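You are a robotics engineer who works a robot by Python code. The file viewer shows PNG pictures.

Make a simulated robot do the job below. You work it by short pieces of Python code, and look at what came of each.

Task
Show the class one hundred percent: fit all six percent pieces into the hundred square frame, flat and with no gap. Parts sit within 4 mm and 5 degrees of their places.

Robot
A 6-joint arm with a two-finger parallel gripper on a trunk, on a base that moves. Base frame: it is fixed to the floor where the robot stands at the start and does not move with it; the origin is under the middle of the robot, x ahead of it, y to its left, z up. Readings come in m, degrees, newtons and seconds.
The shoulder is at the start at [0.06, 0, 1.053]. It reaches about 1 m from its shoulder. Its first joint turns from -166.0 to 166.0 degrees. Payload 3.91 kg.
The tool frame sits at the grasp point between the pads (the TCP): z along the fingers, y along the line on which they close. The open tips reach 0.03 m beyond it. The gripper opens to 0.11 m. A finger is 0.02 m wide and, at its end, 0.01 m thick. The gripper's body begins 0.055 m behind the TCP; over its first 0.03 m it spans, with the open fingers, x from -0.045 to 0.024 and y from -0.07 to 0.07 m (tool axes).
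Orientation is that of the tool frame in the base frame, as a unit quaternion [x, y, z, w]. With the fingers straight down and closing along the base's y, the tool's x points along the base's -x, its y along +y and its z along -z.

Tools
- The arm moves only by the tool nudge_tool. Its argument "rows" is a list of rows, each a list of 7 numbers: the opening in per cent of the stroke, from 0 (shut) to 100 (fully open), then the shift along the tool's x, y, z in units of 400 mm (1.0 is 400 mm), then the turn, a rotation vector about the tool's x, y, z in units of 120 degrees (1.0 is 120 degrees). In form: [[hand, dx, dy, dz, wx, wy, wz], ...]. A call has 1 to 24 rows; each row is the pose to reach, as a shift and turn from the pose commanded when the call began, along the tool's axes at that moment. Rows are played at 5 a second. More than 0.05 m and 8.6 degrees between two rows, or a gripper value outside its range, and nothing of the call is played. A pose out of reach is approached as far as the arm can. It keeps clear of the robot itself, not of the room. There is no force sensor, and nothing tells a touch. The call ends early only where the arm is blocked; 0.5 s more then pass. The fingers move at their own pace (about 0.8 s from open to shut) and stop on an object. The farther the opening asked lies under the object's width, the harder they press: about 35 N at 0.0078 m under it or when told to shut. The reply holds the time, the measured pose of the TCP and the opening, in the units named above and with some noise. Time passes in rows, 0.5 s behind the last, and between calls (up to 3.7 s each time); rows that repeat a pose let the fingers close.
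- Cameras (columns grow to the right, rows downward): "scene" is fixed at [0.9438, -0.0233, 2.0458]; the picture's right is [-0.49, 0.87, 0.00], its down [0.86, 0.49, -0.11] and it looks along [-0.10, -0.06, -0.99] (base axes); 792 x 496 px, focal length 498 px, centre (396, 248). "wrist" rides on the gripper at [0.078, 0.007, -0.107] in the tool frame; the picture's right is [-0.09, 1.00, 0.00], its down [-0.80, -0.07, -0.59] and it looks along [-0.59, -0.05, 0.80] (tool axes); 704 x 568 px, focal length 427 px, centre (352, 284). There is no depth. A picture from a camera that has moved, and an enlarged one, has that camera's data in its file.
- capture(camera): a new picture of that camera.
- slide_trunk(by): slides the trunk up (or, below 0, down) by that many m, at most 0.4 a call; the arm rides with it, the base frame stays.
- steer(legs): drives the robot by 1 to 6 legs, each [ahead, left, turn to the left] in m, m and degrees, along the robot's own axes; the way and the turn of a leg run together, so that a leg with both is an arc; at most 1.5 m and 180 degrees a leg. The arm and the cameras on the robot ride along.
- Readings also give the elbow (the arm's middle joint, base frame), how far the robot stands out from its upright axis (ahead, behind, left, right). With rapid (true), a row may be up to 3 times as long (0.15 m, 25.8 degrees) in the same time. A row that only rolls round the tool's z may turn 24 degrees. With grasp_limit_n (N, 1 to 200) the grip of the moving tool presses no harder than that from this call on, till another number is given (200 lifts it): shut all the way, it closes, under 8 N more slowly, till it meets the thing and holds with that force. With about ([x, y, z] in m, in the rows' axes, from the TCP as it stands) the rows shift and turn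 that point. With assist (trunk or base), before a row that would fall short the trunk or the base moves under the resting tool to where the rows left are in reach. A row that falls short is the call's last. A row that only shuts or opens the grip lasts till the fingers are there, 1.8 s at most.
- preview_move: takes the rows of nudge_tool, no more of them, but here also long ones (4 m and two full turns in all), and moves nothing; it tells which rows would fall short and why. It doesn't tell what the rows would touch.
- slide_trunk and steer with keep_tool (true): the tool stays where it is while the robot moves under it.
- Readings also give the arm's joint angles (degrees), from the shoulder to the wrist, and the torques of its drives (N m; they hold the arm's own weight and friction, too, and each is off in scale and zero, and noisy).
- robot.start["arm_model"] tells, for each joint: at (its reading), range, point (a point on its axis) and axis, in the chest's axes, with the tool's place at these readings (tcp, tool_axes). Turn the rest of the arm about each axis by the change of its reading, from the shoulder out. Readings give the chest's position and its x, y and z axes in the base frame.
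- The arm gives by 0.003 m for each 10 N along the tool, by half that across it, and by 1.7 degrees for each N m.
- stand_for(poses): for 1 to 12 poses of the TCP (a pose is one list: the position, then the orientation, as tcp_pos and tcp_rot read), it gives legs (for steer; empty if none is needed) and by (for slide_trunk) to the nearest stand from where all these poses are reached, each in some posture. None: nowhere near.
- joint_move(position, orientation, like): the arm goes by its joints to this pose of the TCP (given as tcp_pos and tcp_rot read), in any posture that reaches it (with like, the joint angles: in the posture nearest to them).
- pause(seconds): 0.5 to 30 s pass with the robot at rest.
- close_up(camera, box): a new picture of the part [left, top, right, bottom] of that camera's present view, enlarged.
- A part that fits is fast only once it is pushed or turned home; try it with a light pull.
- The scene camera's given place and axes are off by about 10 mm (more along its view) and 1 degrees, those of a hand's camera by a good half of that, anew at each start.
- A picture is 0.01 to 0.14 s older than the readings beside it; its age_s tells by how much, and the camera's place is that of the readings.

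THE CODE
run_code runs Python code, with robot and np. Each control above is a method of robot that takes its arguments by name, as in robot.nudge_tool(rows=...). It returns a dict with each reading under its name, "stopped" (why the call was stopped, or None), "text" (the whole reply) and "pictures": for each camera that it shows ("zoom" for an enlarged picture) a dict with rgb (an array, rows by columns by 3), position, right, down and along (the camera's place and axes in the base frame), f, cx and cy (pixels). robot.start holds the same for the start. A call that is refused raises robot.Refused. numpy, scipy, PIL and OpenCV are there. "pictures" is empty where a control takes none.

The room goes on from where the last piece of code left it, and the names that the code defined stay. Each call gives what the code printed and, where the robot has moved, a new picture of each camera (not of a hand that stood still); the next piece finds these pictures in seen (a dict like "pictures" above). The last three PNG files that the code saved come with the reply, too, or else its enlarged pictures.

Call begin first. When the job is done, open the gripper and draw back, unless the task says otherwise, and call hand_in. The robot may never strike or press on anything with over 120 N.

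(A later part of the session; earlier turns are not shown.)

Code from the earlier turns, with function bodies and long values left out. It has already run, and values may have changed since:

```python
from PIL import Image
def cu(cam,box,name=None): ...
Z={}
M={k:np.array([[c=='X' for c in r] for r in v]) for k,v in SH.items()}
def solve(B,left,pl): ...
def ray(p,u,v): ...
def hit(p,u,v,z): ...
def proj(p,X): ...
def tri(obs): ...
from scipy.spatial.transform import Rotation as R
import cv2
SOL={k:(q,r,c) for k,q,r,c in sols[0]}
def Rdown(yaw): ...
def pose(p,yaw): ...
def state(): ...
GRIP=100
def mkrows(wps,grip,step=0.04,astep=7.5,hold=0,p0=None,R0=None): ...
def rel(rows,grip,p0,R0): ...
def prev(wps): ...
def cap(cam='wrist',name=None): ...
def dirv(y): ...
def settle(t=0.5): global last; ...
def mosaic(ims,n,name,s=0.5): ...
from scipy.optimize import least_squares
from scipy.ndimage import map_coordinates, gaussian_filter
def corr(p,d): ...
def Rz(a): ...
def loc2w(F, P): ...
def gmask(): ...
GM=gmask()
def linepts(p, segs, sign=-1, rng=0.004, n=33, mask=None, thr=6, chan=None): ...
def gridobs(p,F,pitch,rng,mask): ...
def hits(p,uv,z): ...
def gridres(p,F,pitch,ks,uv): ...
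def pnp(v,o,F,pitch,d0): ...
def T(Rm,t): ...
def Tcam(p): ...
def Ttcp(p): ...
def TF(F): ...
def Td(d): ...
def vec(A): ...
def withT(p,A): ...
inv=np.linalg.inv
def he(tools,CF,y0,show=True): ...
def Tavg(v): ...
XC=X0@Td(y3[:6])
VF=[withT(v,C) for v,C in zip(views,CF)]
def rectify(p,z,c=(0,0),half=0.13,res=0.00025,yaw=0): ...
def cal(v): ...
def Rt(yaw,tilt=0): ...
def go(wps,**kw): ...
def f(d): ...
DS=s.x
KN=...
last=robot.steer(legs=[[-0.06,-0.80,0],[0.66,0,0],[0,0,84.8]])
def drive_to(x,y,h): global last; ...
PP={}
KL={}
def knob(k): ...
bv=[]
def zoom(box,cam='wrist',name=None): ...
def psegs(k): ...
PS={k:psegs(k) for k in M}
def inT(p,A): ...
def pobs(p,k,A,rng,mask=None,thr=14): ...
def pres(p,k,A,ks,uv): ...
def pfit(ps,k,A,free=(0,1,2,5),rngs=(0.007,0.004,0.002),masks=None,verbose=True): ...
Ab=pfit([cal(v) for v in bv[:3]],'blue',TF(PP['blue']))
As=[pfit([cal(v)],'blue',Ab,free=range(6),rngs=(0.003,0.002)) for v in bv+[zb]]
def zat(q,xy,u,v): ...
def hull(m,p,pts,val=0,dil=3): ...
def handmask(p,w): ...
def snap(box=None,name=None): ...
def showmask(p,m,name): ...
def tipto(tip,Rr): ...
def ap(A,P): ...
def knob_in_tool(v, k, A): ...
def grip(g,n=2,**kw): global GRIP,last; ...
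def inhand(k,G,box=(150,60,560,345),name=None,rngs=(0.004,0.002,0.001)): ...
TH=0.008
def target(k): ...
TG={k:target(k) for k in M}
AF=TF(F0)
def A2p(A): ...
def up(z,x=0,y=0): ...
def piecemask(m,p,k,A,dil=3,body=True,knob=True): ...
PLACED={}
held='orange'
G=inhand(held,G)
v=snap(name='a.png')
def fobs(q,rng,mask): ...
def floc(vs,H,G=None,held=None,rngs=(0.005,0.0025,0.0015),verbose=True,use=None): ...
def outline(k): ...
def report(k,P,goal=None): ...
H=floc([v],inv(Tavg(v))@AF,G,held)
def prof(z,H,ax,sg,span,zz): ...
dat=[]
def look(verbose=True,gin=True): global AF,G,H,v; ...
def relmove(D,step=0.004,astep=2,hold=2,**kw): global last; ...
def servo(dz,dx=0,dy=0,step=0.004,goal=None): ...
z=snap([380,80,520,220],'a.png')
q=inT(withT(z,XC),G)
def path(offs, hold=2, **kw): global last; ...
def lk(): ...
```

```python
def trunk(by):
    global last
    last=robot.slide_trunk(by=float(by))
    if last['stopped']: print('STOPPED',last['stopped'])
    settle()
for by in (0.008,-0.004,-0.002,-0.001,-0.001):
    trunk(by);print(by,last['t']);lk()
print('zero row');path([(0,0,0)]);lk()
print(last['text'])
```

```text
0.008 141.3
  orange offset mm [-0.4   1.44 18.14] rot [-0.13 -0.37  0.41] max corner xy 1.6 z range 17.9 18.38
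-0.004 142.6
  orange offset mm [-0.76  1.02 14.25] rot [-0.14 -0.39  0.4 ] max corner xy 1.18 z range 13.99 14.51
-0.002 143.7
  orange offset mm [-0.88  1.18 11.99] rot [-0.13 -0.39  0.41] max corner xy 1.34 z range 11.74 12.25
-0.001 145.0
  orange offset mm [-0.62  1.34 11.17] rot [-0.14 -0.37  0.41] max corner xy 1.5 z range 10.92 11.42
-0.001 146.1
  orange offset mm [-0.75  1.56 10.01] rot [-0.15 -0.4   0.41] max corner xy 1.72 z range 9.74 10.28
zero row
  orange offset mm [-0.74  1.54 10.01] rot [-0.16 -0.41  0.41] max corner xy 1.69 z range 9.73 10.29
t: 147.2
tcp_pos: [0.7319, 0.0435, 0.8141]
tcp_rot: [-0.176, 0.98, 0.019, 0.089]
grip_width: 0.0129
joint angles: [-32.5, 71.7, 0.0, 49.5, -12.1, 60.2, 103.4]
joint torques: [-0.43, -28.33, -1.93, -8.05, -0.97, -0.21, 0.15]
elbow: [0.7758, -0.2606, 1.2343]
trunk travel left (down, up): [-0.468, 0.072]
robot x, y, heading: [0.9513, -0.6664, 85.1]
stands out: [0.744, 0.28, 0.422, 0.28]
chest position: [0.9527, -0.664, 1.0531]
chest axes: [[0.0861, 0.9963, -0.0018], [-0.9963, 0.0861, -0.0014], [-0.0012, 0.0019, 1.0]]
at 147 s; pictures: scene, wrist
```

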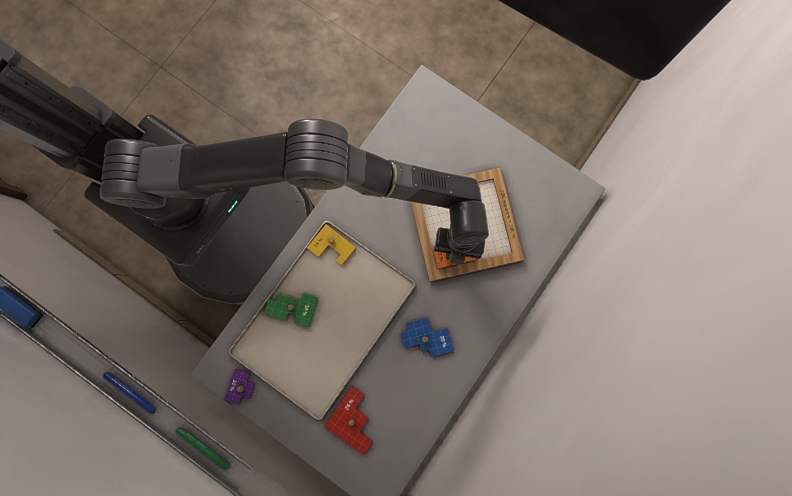

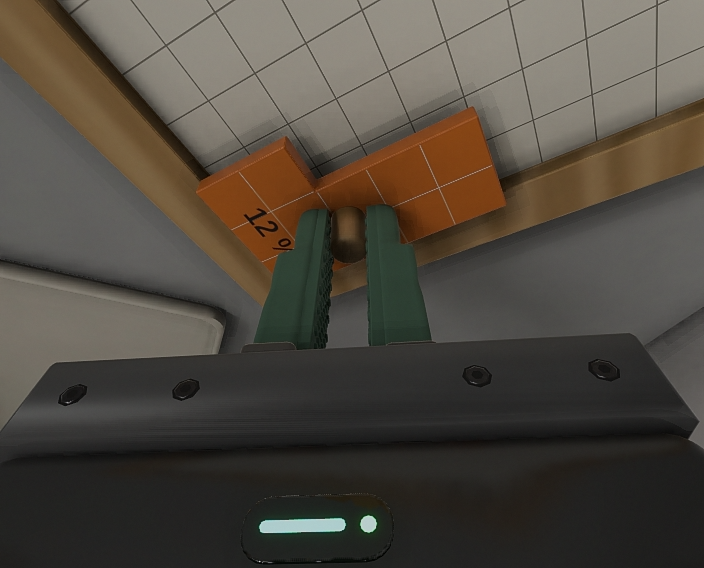

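```python
def path(offs,hold=2,**kw):
    # offs: 6-vectors (mm, deg) in frame axes, about the held knob, from the commanded pose
    global last,CUM
    rows=[];c=ap(G,[*KL[held],0])
    offs=[np.r_[o,np.zeros(6-len(o))] for o in offs]
    for o in offs+[offs[-1]]*hold:
        rv=H[:3,:3]@np.radians(o[3:]);Rm=R.from_rotvec(rv)
        t=H[:3,:3]@o[:3]*1e-3+c-Rm.apply(c)
        rows.append([GRIP]+list(map(float,t/0.4))+list(map(float,np.degrees(rv)/120)))
    last=robot.nudge_tool(rows=rows,**kw);CUM=CUM+offs[-1]
    if last['stopped']: print('STOPPED',last['stopped'])
    settle()
def meas(free=True,gin=False):
    global E,BS
    import io,contextlib
    with contextlib.redirect_stdout(io.StringIO()): P=look(False,gin)
    goal=TG[held];c=[*KL[held],0]
    E=np.r_[(ap(P,c)-ap(goal,c))*1e3,np.degrees(R.from_matrix(P[:3,:3]@goal[:3,:3].T).as_rotvec())]
    if free: BS.append(E-CUM)
    e=(ap(P,outline(held))-ap(goal,outline(held)))*1e3
    print('  E',E.round(2),'cmd',(CUM+np.mean(BS,0))[:3].round(2),'z %.2f..%.2f'%(e[:,2].min(),e[:,2].max()))
    return P
def reset():
    global CUM,BS
    CUM=np.zeros(6);BS=[]
def to(xyz,rot=None,step=2.0,pre=[]):
    # command the held piece to this offset from its goal (mm); rot=None keeps the commanded turn
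    b=np.mean(BS,0);d=np.r_[xyz,[0,0,0] if rot is None else rot]-b-CUM
    if rot is None: d[3:]=0
    n=max(1,int(np.ceil(np.linalg.norm(d[:3])/step)))
    path(list(pre)+[d*i/n for i in range(1,n+1)])
def square(xyz,tries=6,ytol=0.15,ttol=0.35):
    for i in range(tries):
        if i and abs(E[5])<ytol and np.hypot(E[3],E[4])<ttol: break
        to(xyz,[0,0,0],step=4,pre=[(0,0,1,0,0,1.5)]*2 if i else []);meas()
reset();meas(gin=True)
square([-1.5,1.5,10])
to([-1.5,1.5,4]);meas()
to([-1.5,1.5,1.5]);meas()
```

```text
E [-0.74  1.54 10.02 -0.1  -0.48  0.55] cmd [-0.74  1.54 10.02] z 9.71..10.28
  E [-1.43  1.2   9.51 -0.06  0.03  0.05] cmd [-1.47  1.35  9.76] z 9.45..9.58
  E [-1.35  1.57  4.84 -0.07  0.03  0.05] cmd [-1.45  1.52  4.28] z 4.76..4.91
  E [-1.54  1.95  2.43 -0.07  0.02  0.05] cmd [-1.51  1.61  1.73] z 2.36..2.50
at 151 s; pictures: scene, wrist, 246_zoom.png
```

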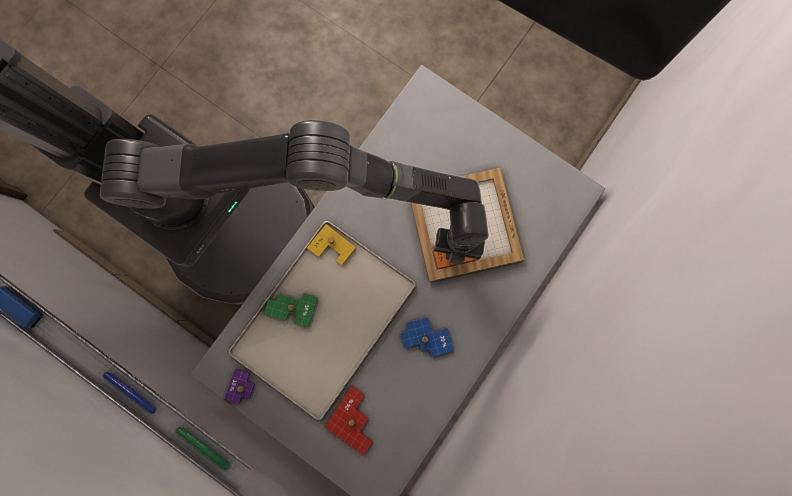

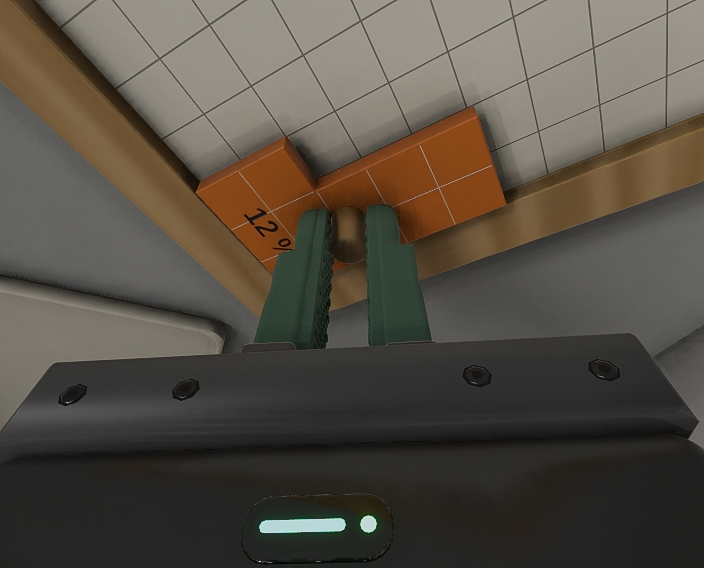

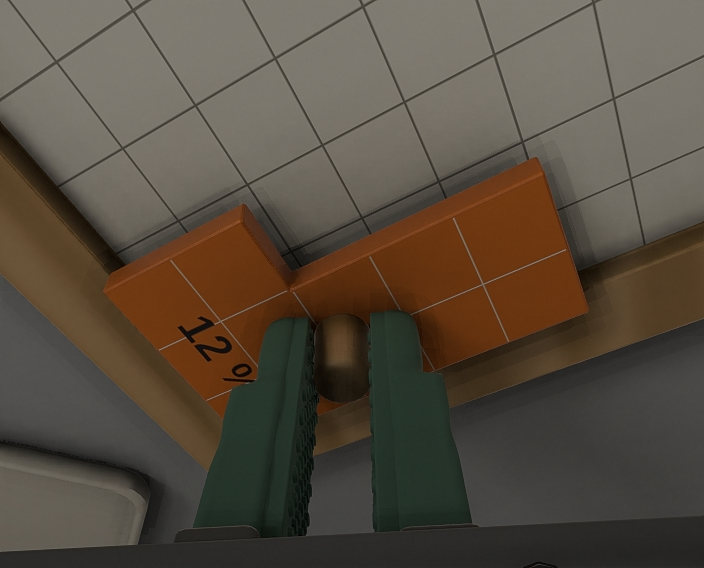

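```python
for o in (0,0.7,1.4):
    to([o,-o,1.2]);meas(False,True);print('     frame',(AF[:3,3]*1e3).round(1))
```

```text
E [-0.19 -0.57  1.09 -0.06  0.01  0.07] cmd [0.  0.  1.2] z 1.02..1.14
     frame [645.7  32.7 761.2]
  E [ 0.69 -1.13  0.62 -0.06  0.01  0.07] cmd [ 0.7 -0.7  1.2] z 0.55..0.67
     frame [645.   32.  761.2]
  E [ 1.27 -1.27  1.    0.3   0.13 -0.01] cmd [ 1.4 -1.4  1.2] z 0.71..1.33
     frame [644.4  32.9 762.1]
at 155 s; pictures: scene, wrist, 260_zoom.png, 264_zoom.png, 268_zoom.png
```

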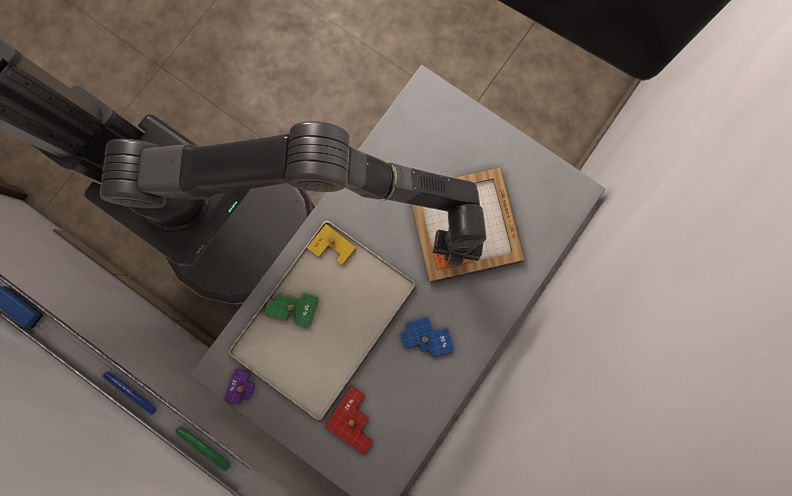

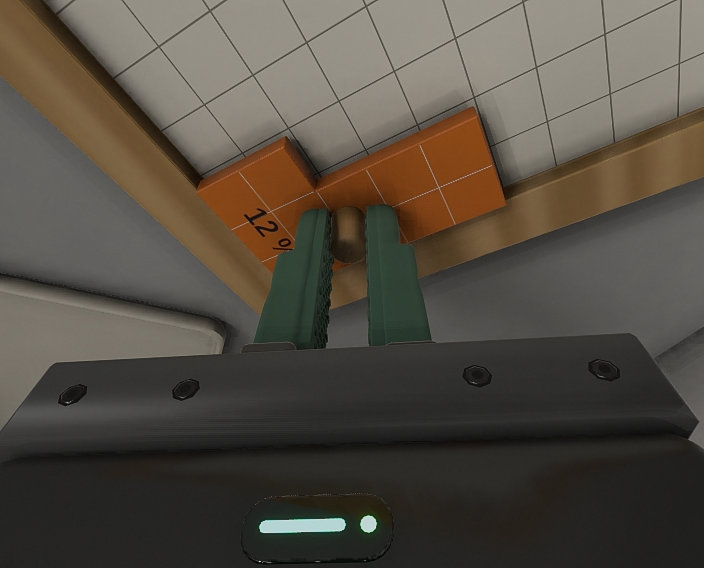

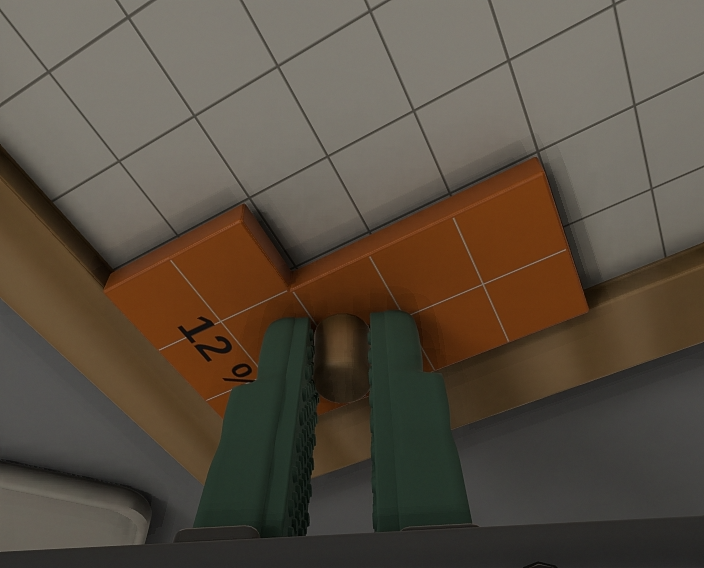

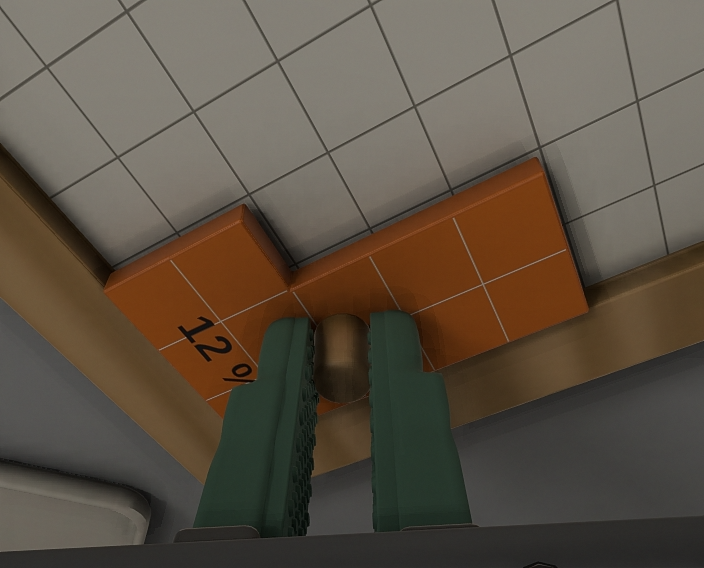

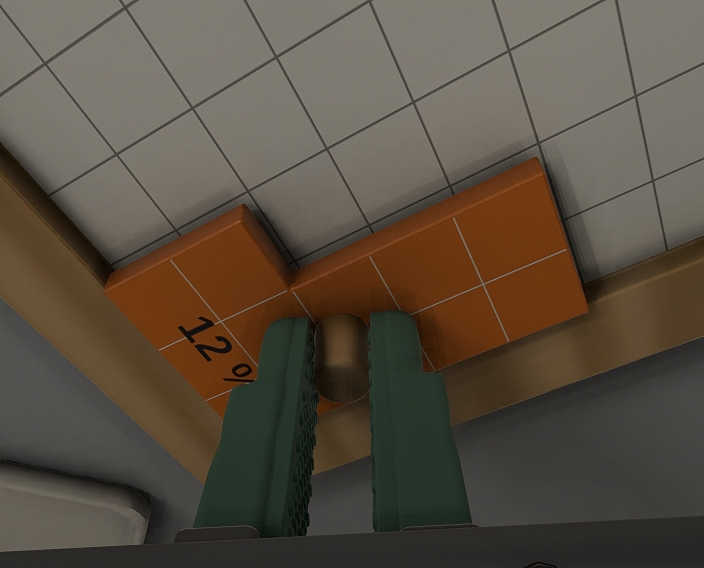

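```python
def cu(cam,box,name=None):
    p=robot.close_up(camera=cam,box=box)['pictures']['zoom']
    if name: Image.fromarray(p['rgb']).save(name)
    return p
def release(g=26,rise=0.06):
    global held
    k=held;P=inv(H)@G
    grip(g,4);PLACED[k]=P;held=None
    p,Rr=state();go([(p+[0,0,0.02],Rr)],step=0.005,quiet=True);go([(p+[0,0,rise],Rr)],quiet=True);settle()
    return k
def flat(k,A):
    c=ap(A,[*KL[k],0]);yaw=np.degrees(np.arctan2(A[1,0],A[0,0]));B=T(Rz(yaw),[0,0,0]);B[:3,3]=[c[0],c[1],TH];B[:3,3]-=Rz(yaw)@[*KL[k],0];return B
def survey(ks,free=range(6),use=None):
    # frame from the floor grid (and the pieces in use), then each piece in ks against it
    global H,v,AF
    v=snap();q=withT(v,XC)
    H=floc([v],inv(Tavg(v))@AF,use=[k for k in PLACED if k not in ks] if use is None else use);AF=Tavg(v)@H
    m=v['mask'].copy()
    for k,A in PLACED.items(): piecemask(m,q,k,H@A,body=False)
    out={}
    for k in ks:
        out[k]=pfit([inT(q,H)],k,PLACED[k],free=free,rngs=(0.003,0.0015),masks=[m],verbose=False);report(k,out[k])
    return out
to([1.1,-1.1,-0.2]);meas(False,True)
k=release()
o=survey([k]);o=survey([k],free=(0,1,5));Image.fromarray(v['rgb']).save('a.png')
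```

```text
E [ 1.11 -1.28  0.04  0.19  0.05  0.01] cmd [ 1.1 -1.1 -0.2] z -0.13..0.24
grip 0.0292 None
  floc n {'floor': 38, 'orange': 0} med 0.004
  orange offset mm [ 1.29 -1.08 -1.56] rot [-0.54  0.93 -0.24] max corner xy 1.52 z range -2.45 -0.53
  floc n {'floor': 38, 'orange': 0} med 0.005
  orange offset mm [ 0.5  -0.77  0.04] rot [0.19 0.05 0.11] max corner xy 0.84 z range -0.13 0.24
at 161 s; pictures: scene, wrist, a.png
```

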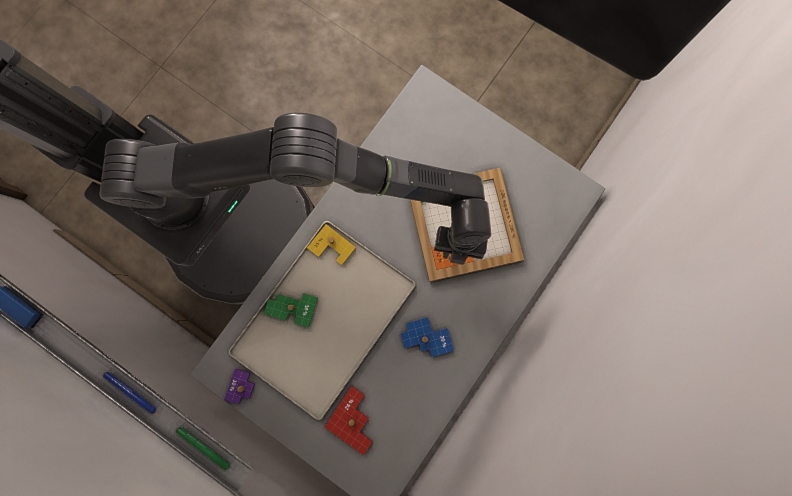

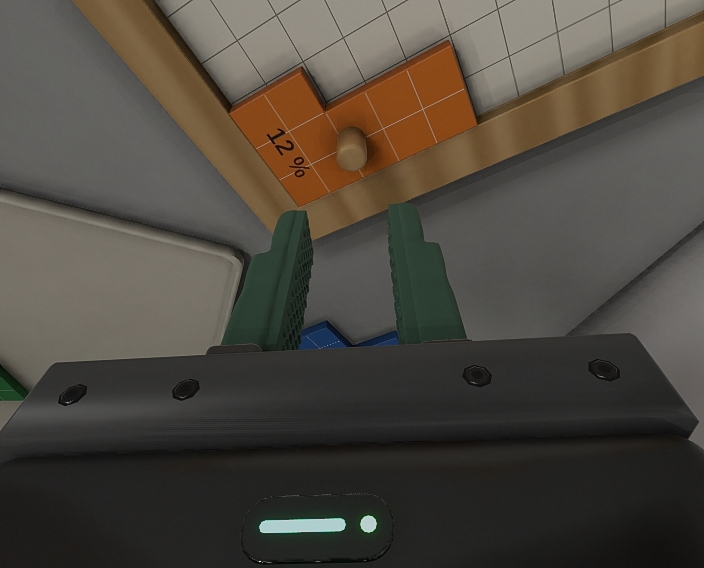

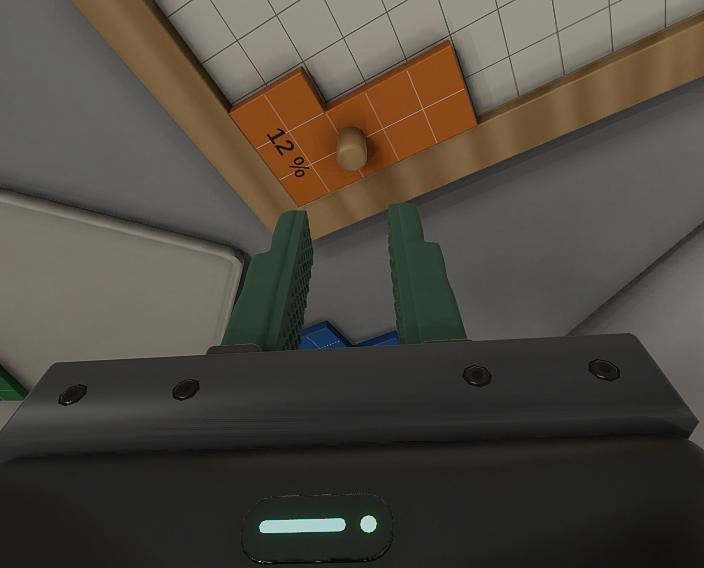

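```python
def viewat(loc,yaw,z=0.87,back=0.01):
    c=ap(AF,[loc[0],loc[1],0]);go([(np.r_[c[:2]-back*dirv(yaw),z],Rt(yaw))],quiet=True);settle()
def multi(ks,spots,free=(0,1,2,5),use=None,name='a.png'):
    global H,v,AF
    qs=[];ms=[]
    for loc,yaw,z in spots:
        viewat(loc,yaw,z)
        v=snap();q=withT(v,XC)
        H=floc([v],inv(Tavg(v))@AF,use=[k for k in PLACED if k not in ks] if use is None else use);AF=Tavg(v)@H
        m=v['mask'].copy()
        for k,A in PLACED.items(): piecemask(m,q,k,H@A,body=False)
        qs.append(inT(q,H));ms.append(m)
    out={}
    for k in ks:
        out[k]=pfit(qs,k,flat(k,PLACED[k]),free=free,rngs=(0.003,0.0015),masks=ms);report(k,out[k])
    mosaic([q['rgb'][:360] for q in qs],2,name,1)
    return out,qs,ms
o,qs,ms=multi(['orange'],[((0.04,-0.04),20,0.87),((0.05,-0.04),110,0.87),((0.05,-0.04),190,0.87)])
report('orange',pfit(qs,'orange',o['orange'],free=range(6),rngs=(0.002,),masks=ms));
```

```text
floc n {'floor': 183, 'orange': 0} med 0.005
  floc n {'floor': 215, 'orange': 0} med 0.007
  floc n {'floor': 102, 'orange': 0} med 0.009
orange n [8, 28, 38] med res 0.124 org [ 0.0405 -0.0008  0.0077] ypr [-89.84   0.     0.  ]
  orange offset mm [ 0.62 -0.69 -0.27] rot [0.   0.   0.16] max corner xy 0.79 z range -0.27 -0.27
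orange n [8, 28, 37] med res 0.044 org [ 0.0403 -0.0008  0.0076] ypr [-89.78  -0.98  -1.17]
  orange offset mm [ 0.48 -0.63 -0.23] rot [-0.99  1.17  0.21] max corner xy 0.76 z range -1.64 1.31
at 169 s; pictures: scene, wrist, a.png
```

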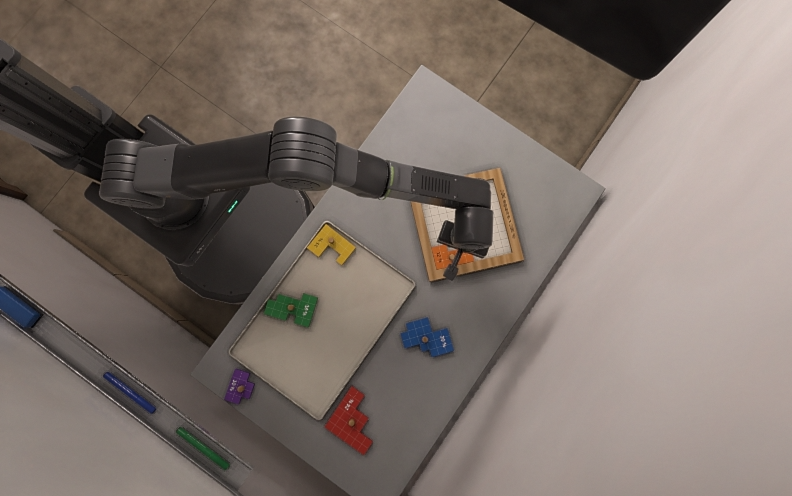

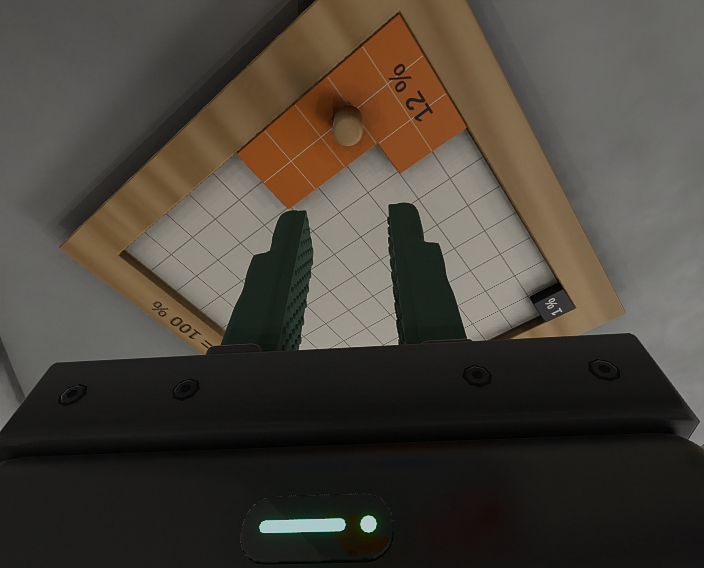

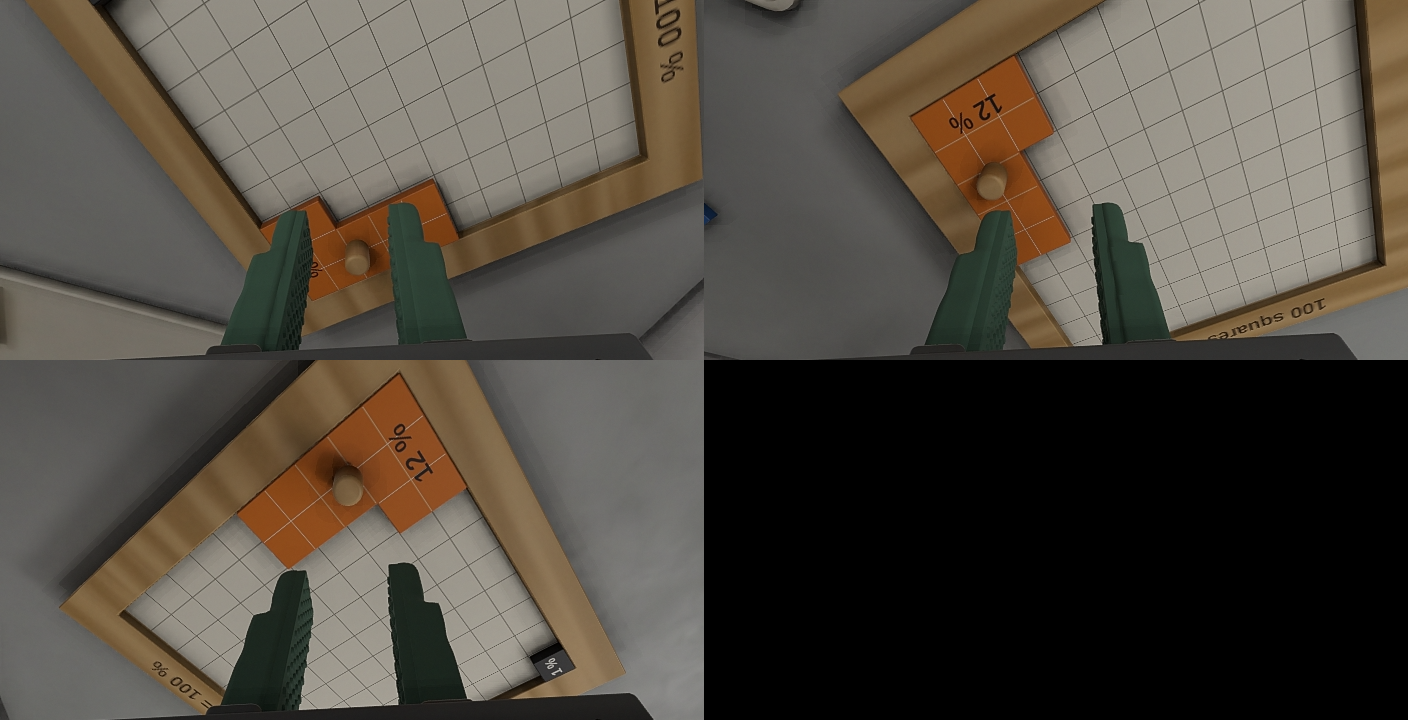

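```python
for q,m in zip(qs[1:],ms[1:]):
    report('orange',pfit([q],'orange',o['orange'],free=range(6),rngs=(0.002,),masks=[m]))
zs=[snap([220,0,490,218]),snap([100,120,380,345]),snap([330,120,610,345])]
v=snap()
H=floc(zs+[v],H,use=[])
q=inT(withT(zs[0],XC),H);m=zs[0]['mask'].copy();piecemask(m,q,'orange',o['orange'],body=False)
Pz=pfit([q],'orange',o['orange'],free=range(6),rngs=(0.002,0.001),masks=[m]);report('orange',Pz)
Image.fromarray(zs[0]['rgb']).save('a.png')
Image.fromarray(rectify(q,0.0077,c=(0.07,-0.05),half=0.06,res=0.00012)).save('b.png')
```

```text
orange n [28] med res 0.011 org [ 0.0411 -0.0003  0.007 ] ypr [-89.79   0.62  -1.08]
  orange offset mm [ 1.28 -0.12 -2.27] rot [0.61 1.08 0.22] max corner xy 1.45 z range -3.17 -1.34
orange n [37] med res 0.018 org [ 0.0402 -0.0004  0.0061] ypr [-90.08   0.6    0.92]
  orange offset mm [ 0.15 -0.41 -1.91] rot [ 0.6  -0.92 -0.09] max corner xy 0.45 z range -2.99 -0.97
  floc n {'floor': 267, 'orange': 0} med 0.004
orange n [41] med res 0.017 org [ 0.0402 -0.0003  0.0059] ypr [-90.09   0.57   0.76]
  orange offset mm [ 0.09 -0.35 -2.18] rot [ 0.57 -0.76 -0.09] max corner xy 0.39 z range -3.13 -1.33
at 169 s; pictures: a.png, b.png
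```

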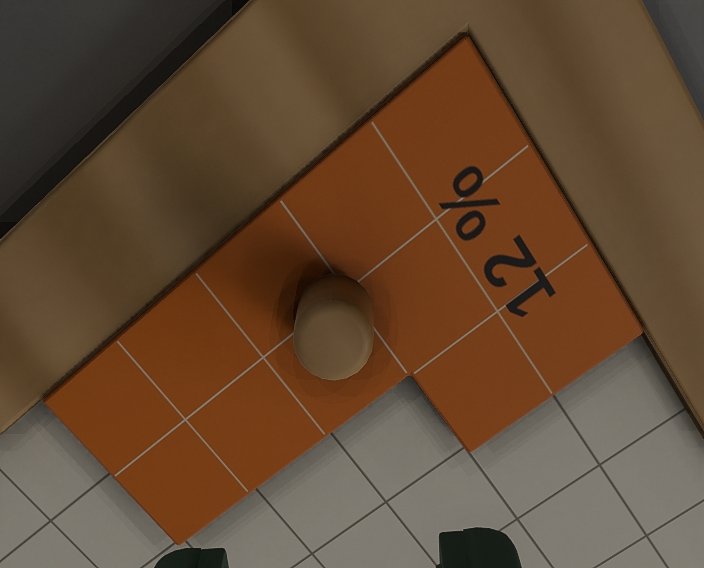

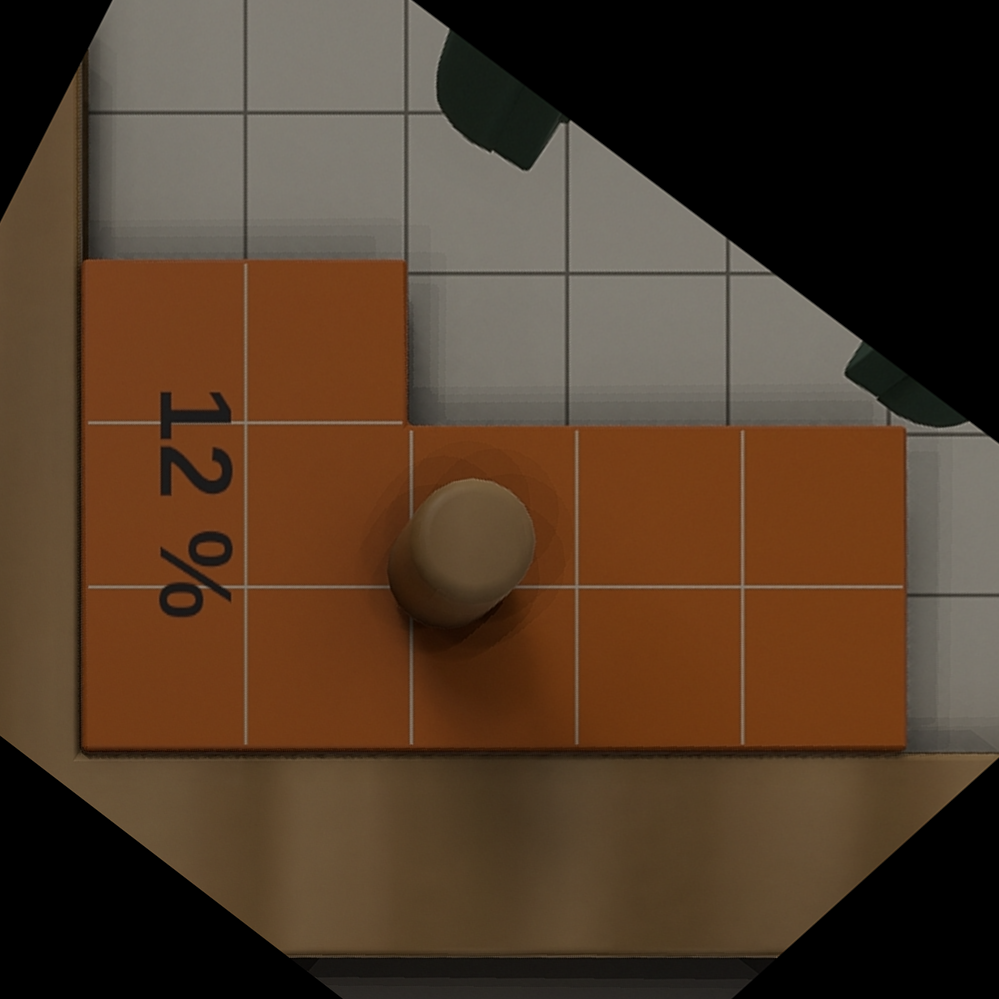

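```python
allq=qs+[q];allm=ms+[m]
A0=o['orange'];O=[pobs(p,'orange',A0,0.002,mm) for p,mm in zip(allq,allm)]
PS0={k:psegs(k) for k in M}
def f(y):
    A=A0@Td(np.r_[y[:3],0,0,y[3]]);out=[]
    for p,(ks,uv) in zip(allq,O):
        L=hits(inT(p,A),uv,0);ax=PS0['orange'][ks,2].astype(int);c=np.array([.05,.03])[ax]
        out.append((L[np.arange(len(ks)),ax]-(c+(PS0['orange'][ks,ax]-c)*y[4:6][ax]))*1e3)
    return np.concatenate(out)
s=least_squares(f,[0,0,0,0,1,1],x_scale='jac',loss='cauchy',f_scale=0.05);print(s.x,np.median(abs(s.fun)),'inset',(1-s.x[4])*50,(1-s.x[5])*30)
A1=A0@Td(np.r_[s.x[:3],0,0,s.x[3]]);report('orange',A1)
# blue on the table: ratio of the two pitches, flat
for vv,A in zip(bv,As):
    p=cal(vv);ks,uv=pobs(p,'blue',A,0.002,GM)
    def g(y):
        L=hits(inT(p,A@Td(y[:6])),uv,0);ax=PS0['blue'][ks,2].astype(int);c=np.array([.05,.06])[ax]
        return (L[np.arange(len(ks)),ax]-(c+(PS0['blue'][ks,ax]-c)*np.array([y[6],1])[ax]))*1e3
    s2=least_squares(g,[0,0,0,0,0,0,1],x_scale='jac',loss='cauchy',f_scale=0.05);print(s2.x[6],np.median(abs(s2.fun)))
```

```text
[-0.00001693  0.00019014  0.00028241 -0.00260521  0.99303974  0.98346024] 0.010831242821141007 inset 0.3480130820256888 0.4961927347846573
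  orange offset mm [ 0.66 -0.77  0.01] rot [0.   0.   0.01] max corner xy 0.78 z range 0.01 0.01
1.0009525280222025 0.011388527728008191
1.0005998976203316 0.005497470522967951
1.0007114199484666 0.010094166648835778
1.0021560349120706 0.0327300054663443
at 169 s; pictures: none, as the robot has not moved
```

```python
SCL={}
def set_scale(k,sr,sc):
    h,w=M[k].shape;c=np.array([h,w])*.01;a=PS0[k].copy();a[:,:2]=c+(a[:,:2]-c)*[sr,sc];PS[k]=a;SCL[k]=(sr,sc)
for k in M:
    h,w=M[k].shape;set_scale(k,1-0.7/(20*h),1-0.98/(20*w))
PLACED['orange']=flat('orange',A1)
go([([0.80,-0.10,0.93],Rt(95))],astep=8)
drive_to(0.845,-0.66,84.8)
kb=ap(Ab,[*KL['blue'],0])
for k in ['blue','red','yellow','green','purple']:
    print(k,'yaw now',PP[k][3].round(1),'turn',((43+90*SOL[k][0]-PP[k][3]+180)%360-180).round(1),'goal knob',ap(AF@TG[k],[*KL[k],0]).round(3))
```

```text
at [ 0.804  -0.1013  0.931 ] err mm [ 4.  -1.3  1. ] rot err [ 0.07  0.25 -0.06] w 0.0292 j [-28.9, 44.6, 0.0, 82.5, 0.4, 52.7, 19.0]
None [0.8475, -0.6616, 84.5] [0.7002, -0.0925, 0.9313]
blue yaw now 45.6 turn -2.6 goal knob [ 0.639 -0.031  0.77 ]
red yaw now -4.0 turn -133.0 goal knob [0.573 0.037 0.77 ]
yellow yaw now -8.3 turn -128.7 goal knob [0.658 0.127 0.77 ]
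green yaw now 13.5 turn 29.5 goal knob [0.658 0.054 0.77 ]
purple yaw now 11.8 turn 31.2 goal knob [ 0.688 -0.015  0.77 ]
at 173 s; pictures: scene, wrist
```

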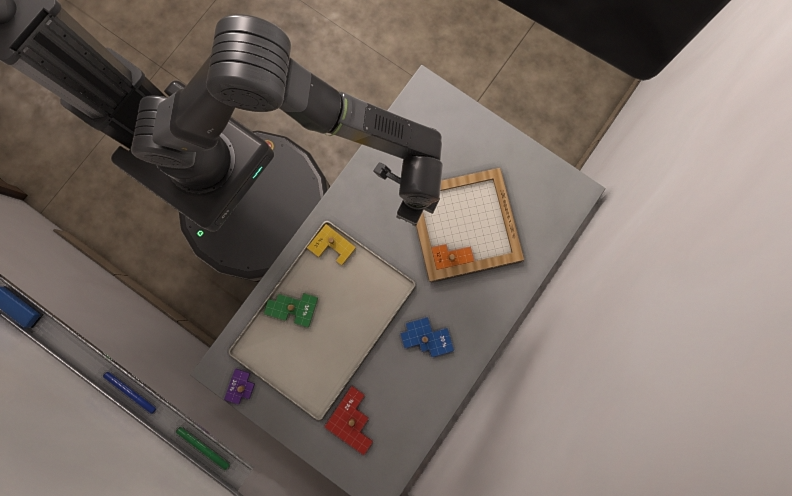

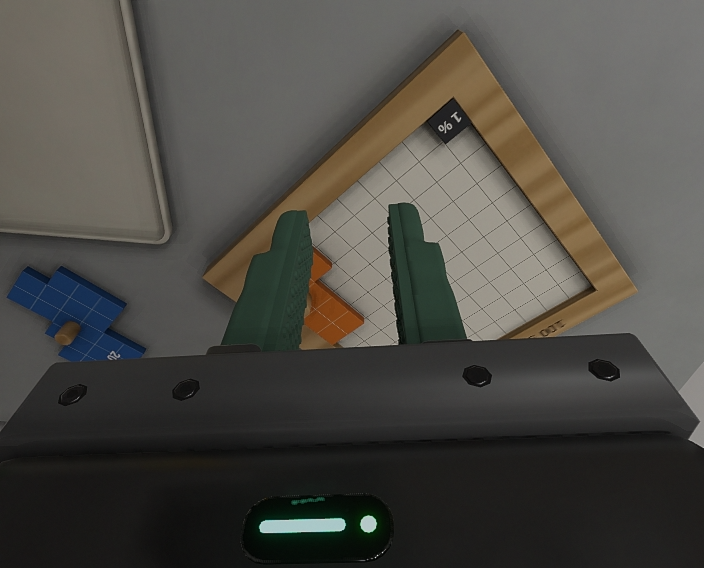

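```python
AP={k:TF(PP[k]) for k in M};AP['blue']=Ab
def goyaw(p,y0,y1,via=None,**kw):
    # straight move while turning from yaw y0 to y1 (the long way if need be)
    p0=state()[0];n=max(1,int(np.ceil(abs(y1-y0)/60)))
    go([(p0+(np.array(p)-p0)*i/n,Rt(y0+(y1-y0)*i/n)) for i in range(1,n+1)],astep=8,**kw)
def aspect(p,k,A,m):
    ks,uv=pobs(p,k,A,0.002,m);h,w=M[k].shape
    def g(y):
        L=hits(inT(p,A@Td(y[:6])),uv,0);ax=PS[k][ks,2].astype(int);c=np.array([h*.01,w*.01])[ax]
        return (L[np.arange(len(ks)),ax]-(c+(PS[k][ks,ax]-c)*np.array([y[6],1])[ax]))*1e3
    s2=least_squares(g,[0,0,0,0,0,0,1],x_scale='jac',loss='cauchy',f_scale=0.05)
    B=A@Td(s2.x[:6]);print('  aspect',s2.x[6].round(5),'res',np.median(abs(s2.fun)).round(4),'z',ap(B,[*KL[k],0])[2].round(4),'tilt',np.degrees(B[:2,2]).round(2));return s2.x[6],B
def inspect(k,yaw):
    global zi
    v=snap();AP[k]=pfit([cal(v)],k,AP[k],masks=[v['mask']])
    uv=proj(cal(v),ap(AP[k],outline(k)));lo=uv.min(0)-10;hi=uv.max(0)+10
    zi=snap([int(max(lo[0],0)),int(max(lo[1],0)),int(min(hi[0],704)),int(min(hi[1],568))])
    m=zi['mask'].copy();piecemask(m,cal(zi),k,AP[k],body=False)
    a,B=aspect(cal(zi),k,AP[k],m)
    q=inT(cal(zi),B)
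    im=rectify(q,0,c=KL[k],half=0.03,res=0.0001).copy()
    for zz,col in((0,(255,255,0)),(0.0152,(0,255,255))):
        P=np.array([(KL[k][0]+.007*np.cos(t),KL[k][1]+.007*np.sin(t),zz) for t in np.arange(0,6.28,.2)])
        L=hits(q,proj(q,P),0)
        for l in L: cv2.circle(im,(int((l[1]-KL[k][1])/1e-4+300),int((l[0]-KL[k][0])/1e-4+300)),1,col,-1)
    Image.fromarray(im).save('a.png');return a
for k in ['red','yellow','green','purple']:
    kw=hit(corr(Z[k],DS),148+KN[k][0],KN[k][1],PP[k][2]+0.015);KL[k]=((kw-PP[k][:3])@Rz(PP[k][3]))[:2]
def hoverpos(k,yaw,h=0.075,back=-0.005):
    c=ap(AP[k],[*KL[k],0]);return np.r_[c[:2]-back*dirv(yaw),c[2]+h+0.03]
GRIP=50
goyaw([1.05,-0.05,0.92],95,10)
goyaw(hoverpos('red',-45),10,-45);settle()
inspect('red',-45)
```

```text
at [ 1.0517 -0.0507  0.9172] err mm [ 1.7 -0.7 -2.8] rot err [ 0.07  0.47 -0.02] w 0.0547 j [8.3, 51.2, 0.0, 71.7, 0.6, 57.0, 66.1]
at [1.2238 0.03   0.8655] err mm [-0.3  0.6  5. ] rot err [-0.13 -0.32 -0.28] w 0.0547 j [20.0, 72.9, 0.0, 34.6, -0.3, 72.3, 110.1]
red n [102] med res 0.034 org [ 1.1444 -0.0136  0.758 ] ypr [-3.92  0.    0.  ]
  aspect 0.99773 res 0.0037 z 0.7582 tilt [0.07 0.04]
at 179 s; pictures: scene, wrist, a.png
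```

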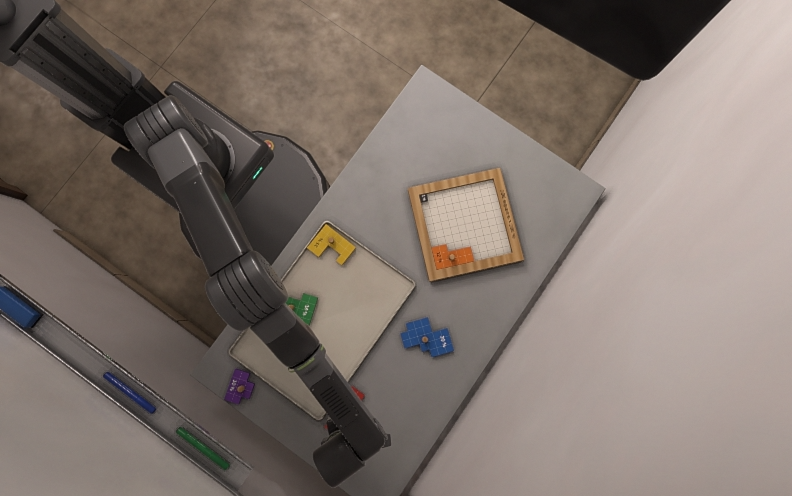

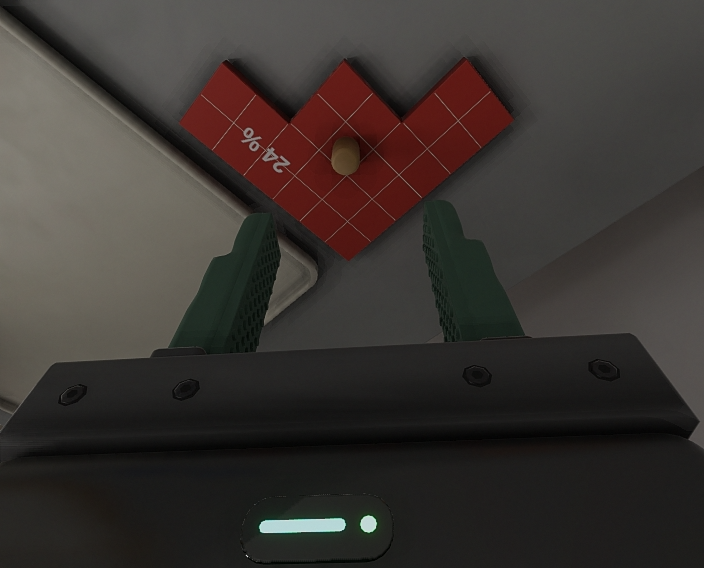

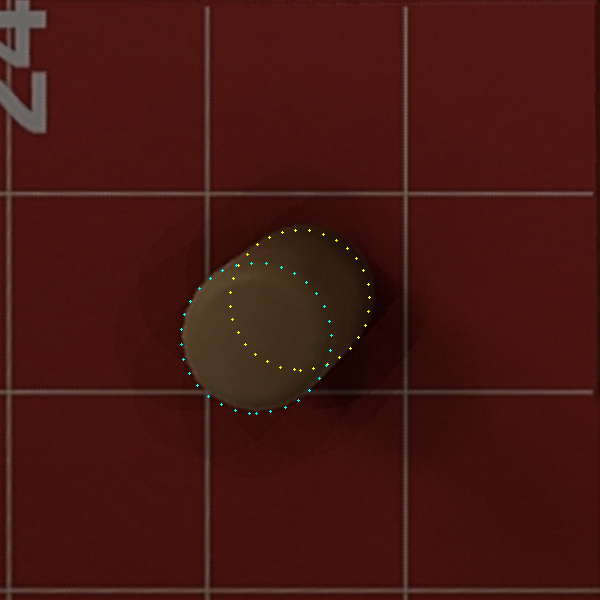

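```python
set_scale('red',SCL['red'][0]*0.99773,SCL['red'][1])
def pick(k,yaw,clear=0.003):
    global G,held
    Rr=Rt(yaw)
    for h,st in((0.022,0.02),(0,0.008)):
        c=ap(AP[k],[*KL[k],0])
        go([(c+[0,0,0.03+clear+h],Rr)],grip=32,step=st,quiet=True);settle()
        v=snap();m=v['mask'].copy();piecemask(m,cal(v),k,AP[k],body=False)
        AP[k]=pfit([cal(v)],k,AP[k],masks=[m],rngs=(0.004,0.002),verbose=False)
        G=inv(Tavg(v))@AP[k];kt=ap(G,[*KL[k],0]);print('  knob foot in tool',(kt*1e3).round(1))
    for i in range(3):
        if abs(kt[0])<0.0015 and abs(kt[1])<0.0009 and 0.0318<kt[2]<0.0345: break
        relmove(up(kt[2]-0.03-clear,kt[0],kt[1]))
        v=snap();AP[k]=pfit([cal(v)],k,AP[k],masks=[v['mask']],rngs=(0.004,0.002),verbose=False)
        G=inv(Tavg(v))@AP[k];kt=ap(G,[*KL[k],0]);print('  knob foot in tool',(kt*1e3).round(1))
    grip(0,3,grasp_limit_n=25);held=k
    G=inhand(k,G,box=(130,30,580,345))
    p,Rr=state();go([(p+[0,0,0.035],Rr)],step=0.008,quiet=True);settle()
    G=inhand(k,G,box=(130,30,580,345),name='a.png')
pick('red',-45)
```

```text
knob foot in tool [-1.4  0.3 52.9]
  knob foot in tool [ 0.4 -0.8 31.5]
  knob foot in tool [-0.2  0.4 32.8]
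grip 0.0129 None
red n [44] med res 0.004 org [ 0.0203 -0.0839  0.0322] ypr [ 139.02   -0.01 -179.93]
  knob mid in tool [-0.65 -0.29 22.19] normal [-0.001  -0.0008 -1.    ]
red n [7] med res 0.0 org [ 0.0221 -0.0822  0.0218] ypr [137.59  -0.24 179.8 ]
  knob mid in tool [ 3.26  2.03 12.26] normal [-0.0007  0.0053 -1.    ]
at 188 s; pictures: scene, wrist, a.png
```

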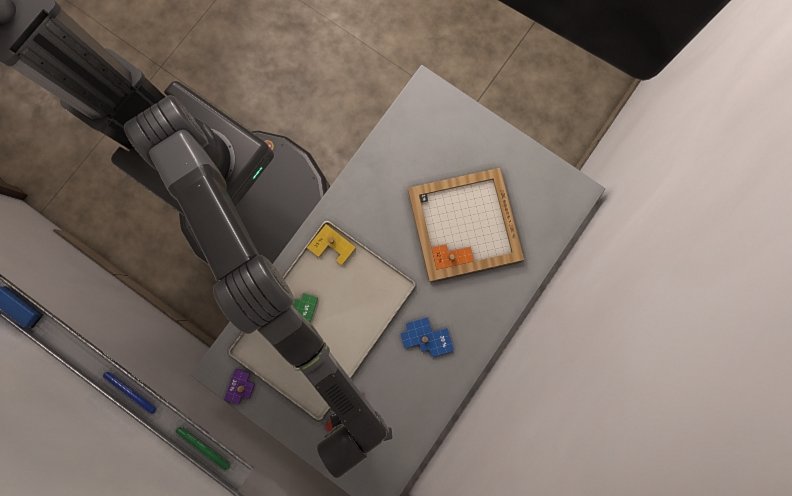

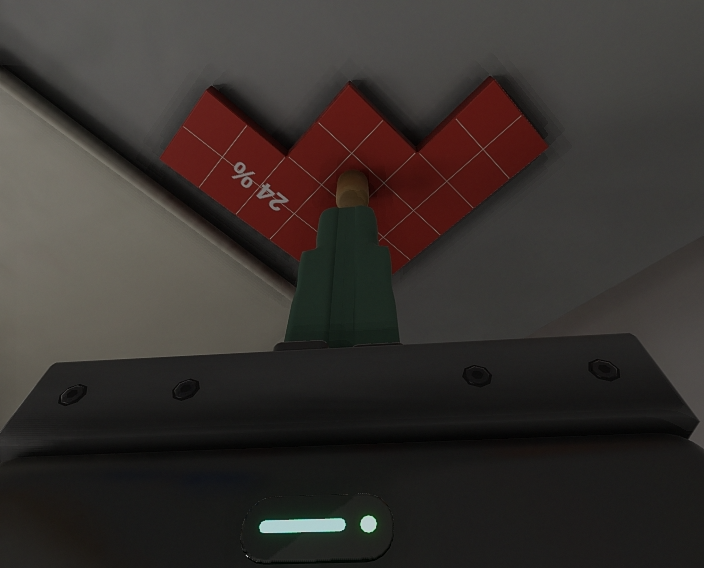

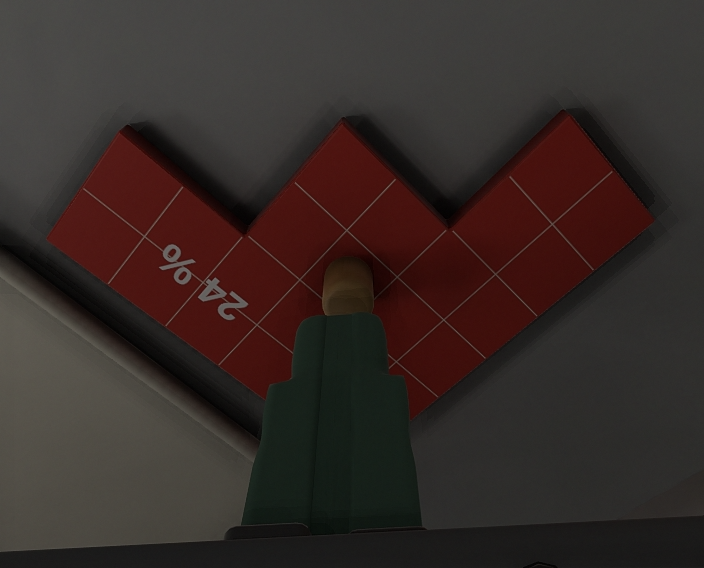

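```python
print(last['text']);held=None
Aold=AP['red'].copy();grip(40,3)
v=snap();m=v['mask'].copy()
AP['red']=pfit([cal(v)],'red',Aold,masks=[m]);pfit([cal(v)],'red',AP['red'],masks=[m],free=range(6))
print('moved',((ap(AP['red'],[*KL['red'],0])-ap(Aold,[*KL['red'],0]))*1e3).round(1),np.degrees(vec(inv(Aold)@AP['red'])[3:]).round(2))
z=snap([290,140,410,237],'a.png')
```

```text
t: 188.4
tcp_pos: [1.2175, 0.0299, 0.8257]
tcp_rot: [0.383, 0.924, 0.0, 0.003]
grip_width: 0.0001
joint angles: [19.6, 75.6, 0.0, 35.4, -0.3, 68.7, 110.3]
joint torques: [-0.2, -29.51, -2.11, -8.7, -0.8, -0.32, 0.13]
elbow: [1.0238, -0.2344, 1.2086]
trunk travel left (down, up): [-0.468, 0.072]
robot x, y, heading: [0.8473, -0.6616, 84.5]
stands out: [0.801, 0.28, 0.28, 0.36]
chest position: [0.8494, -0.6585, 1.0538]
chest axes: [[0.0922, 0.9957, -0.0021], [-0.9957, 0.0922, 0.001], [0.0012, 0.002, 1.0]]
grip 0.0441 None
red n [83] med res 0.009 org [ 1.1455 -0.015   0.7576] ypr [-2.7  0.   0. ]
red n [83] med res 0.011 org [ 1.1455 -0.015   0.7577] ypr [-2.71  0.03 -0.01]
moved [-1.6  0.5 -0.7] [0.   0.   1.22]
at 190 s; pictures: scene, wrist, a.png
```

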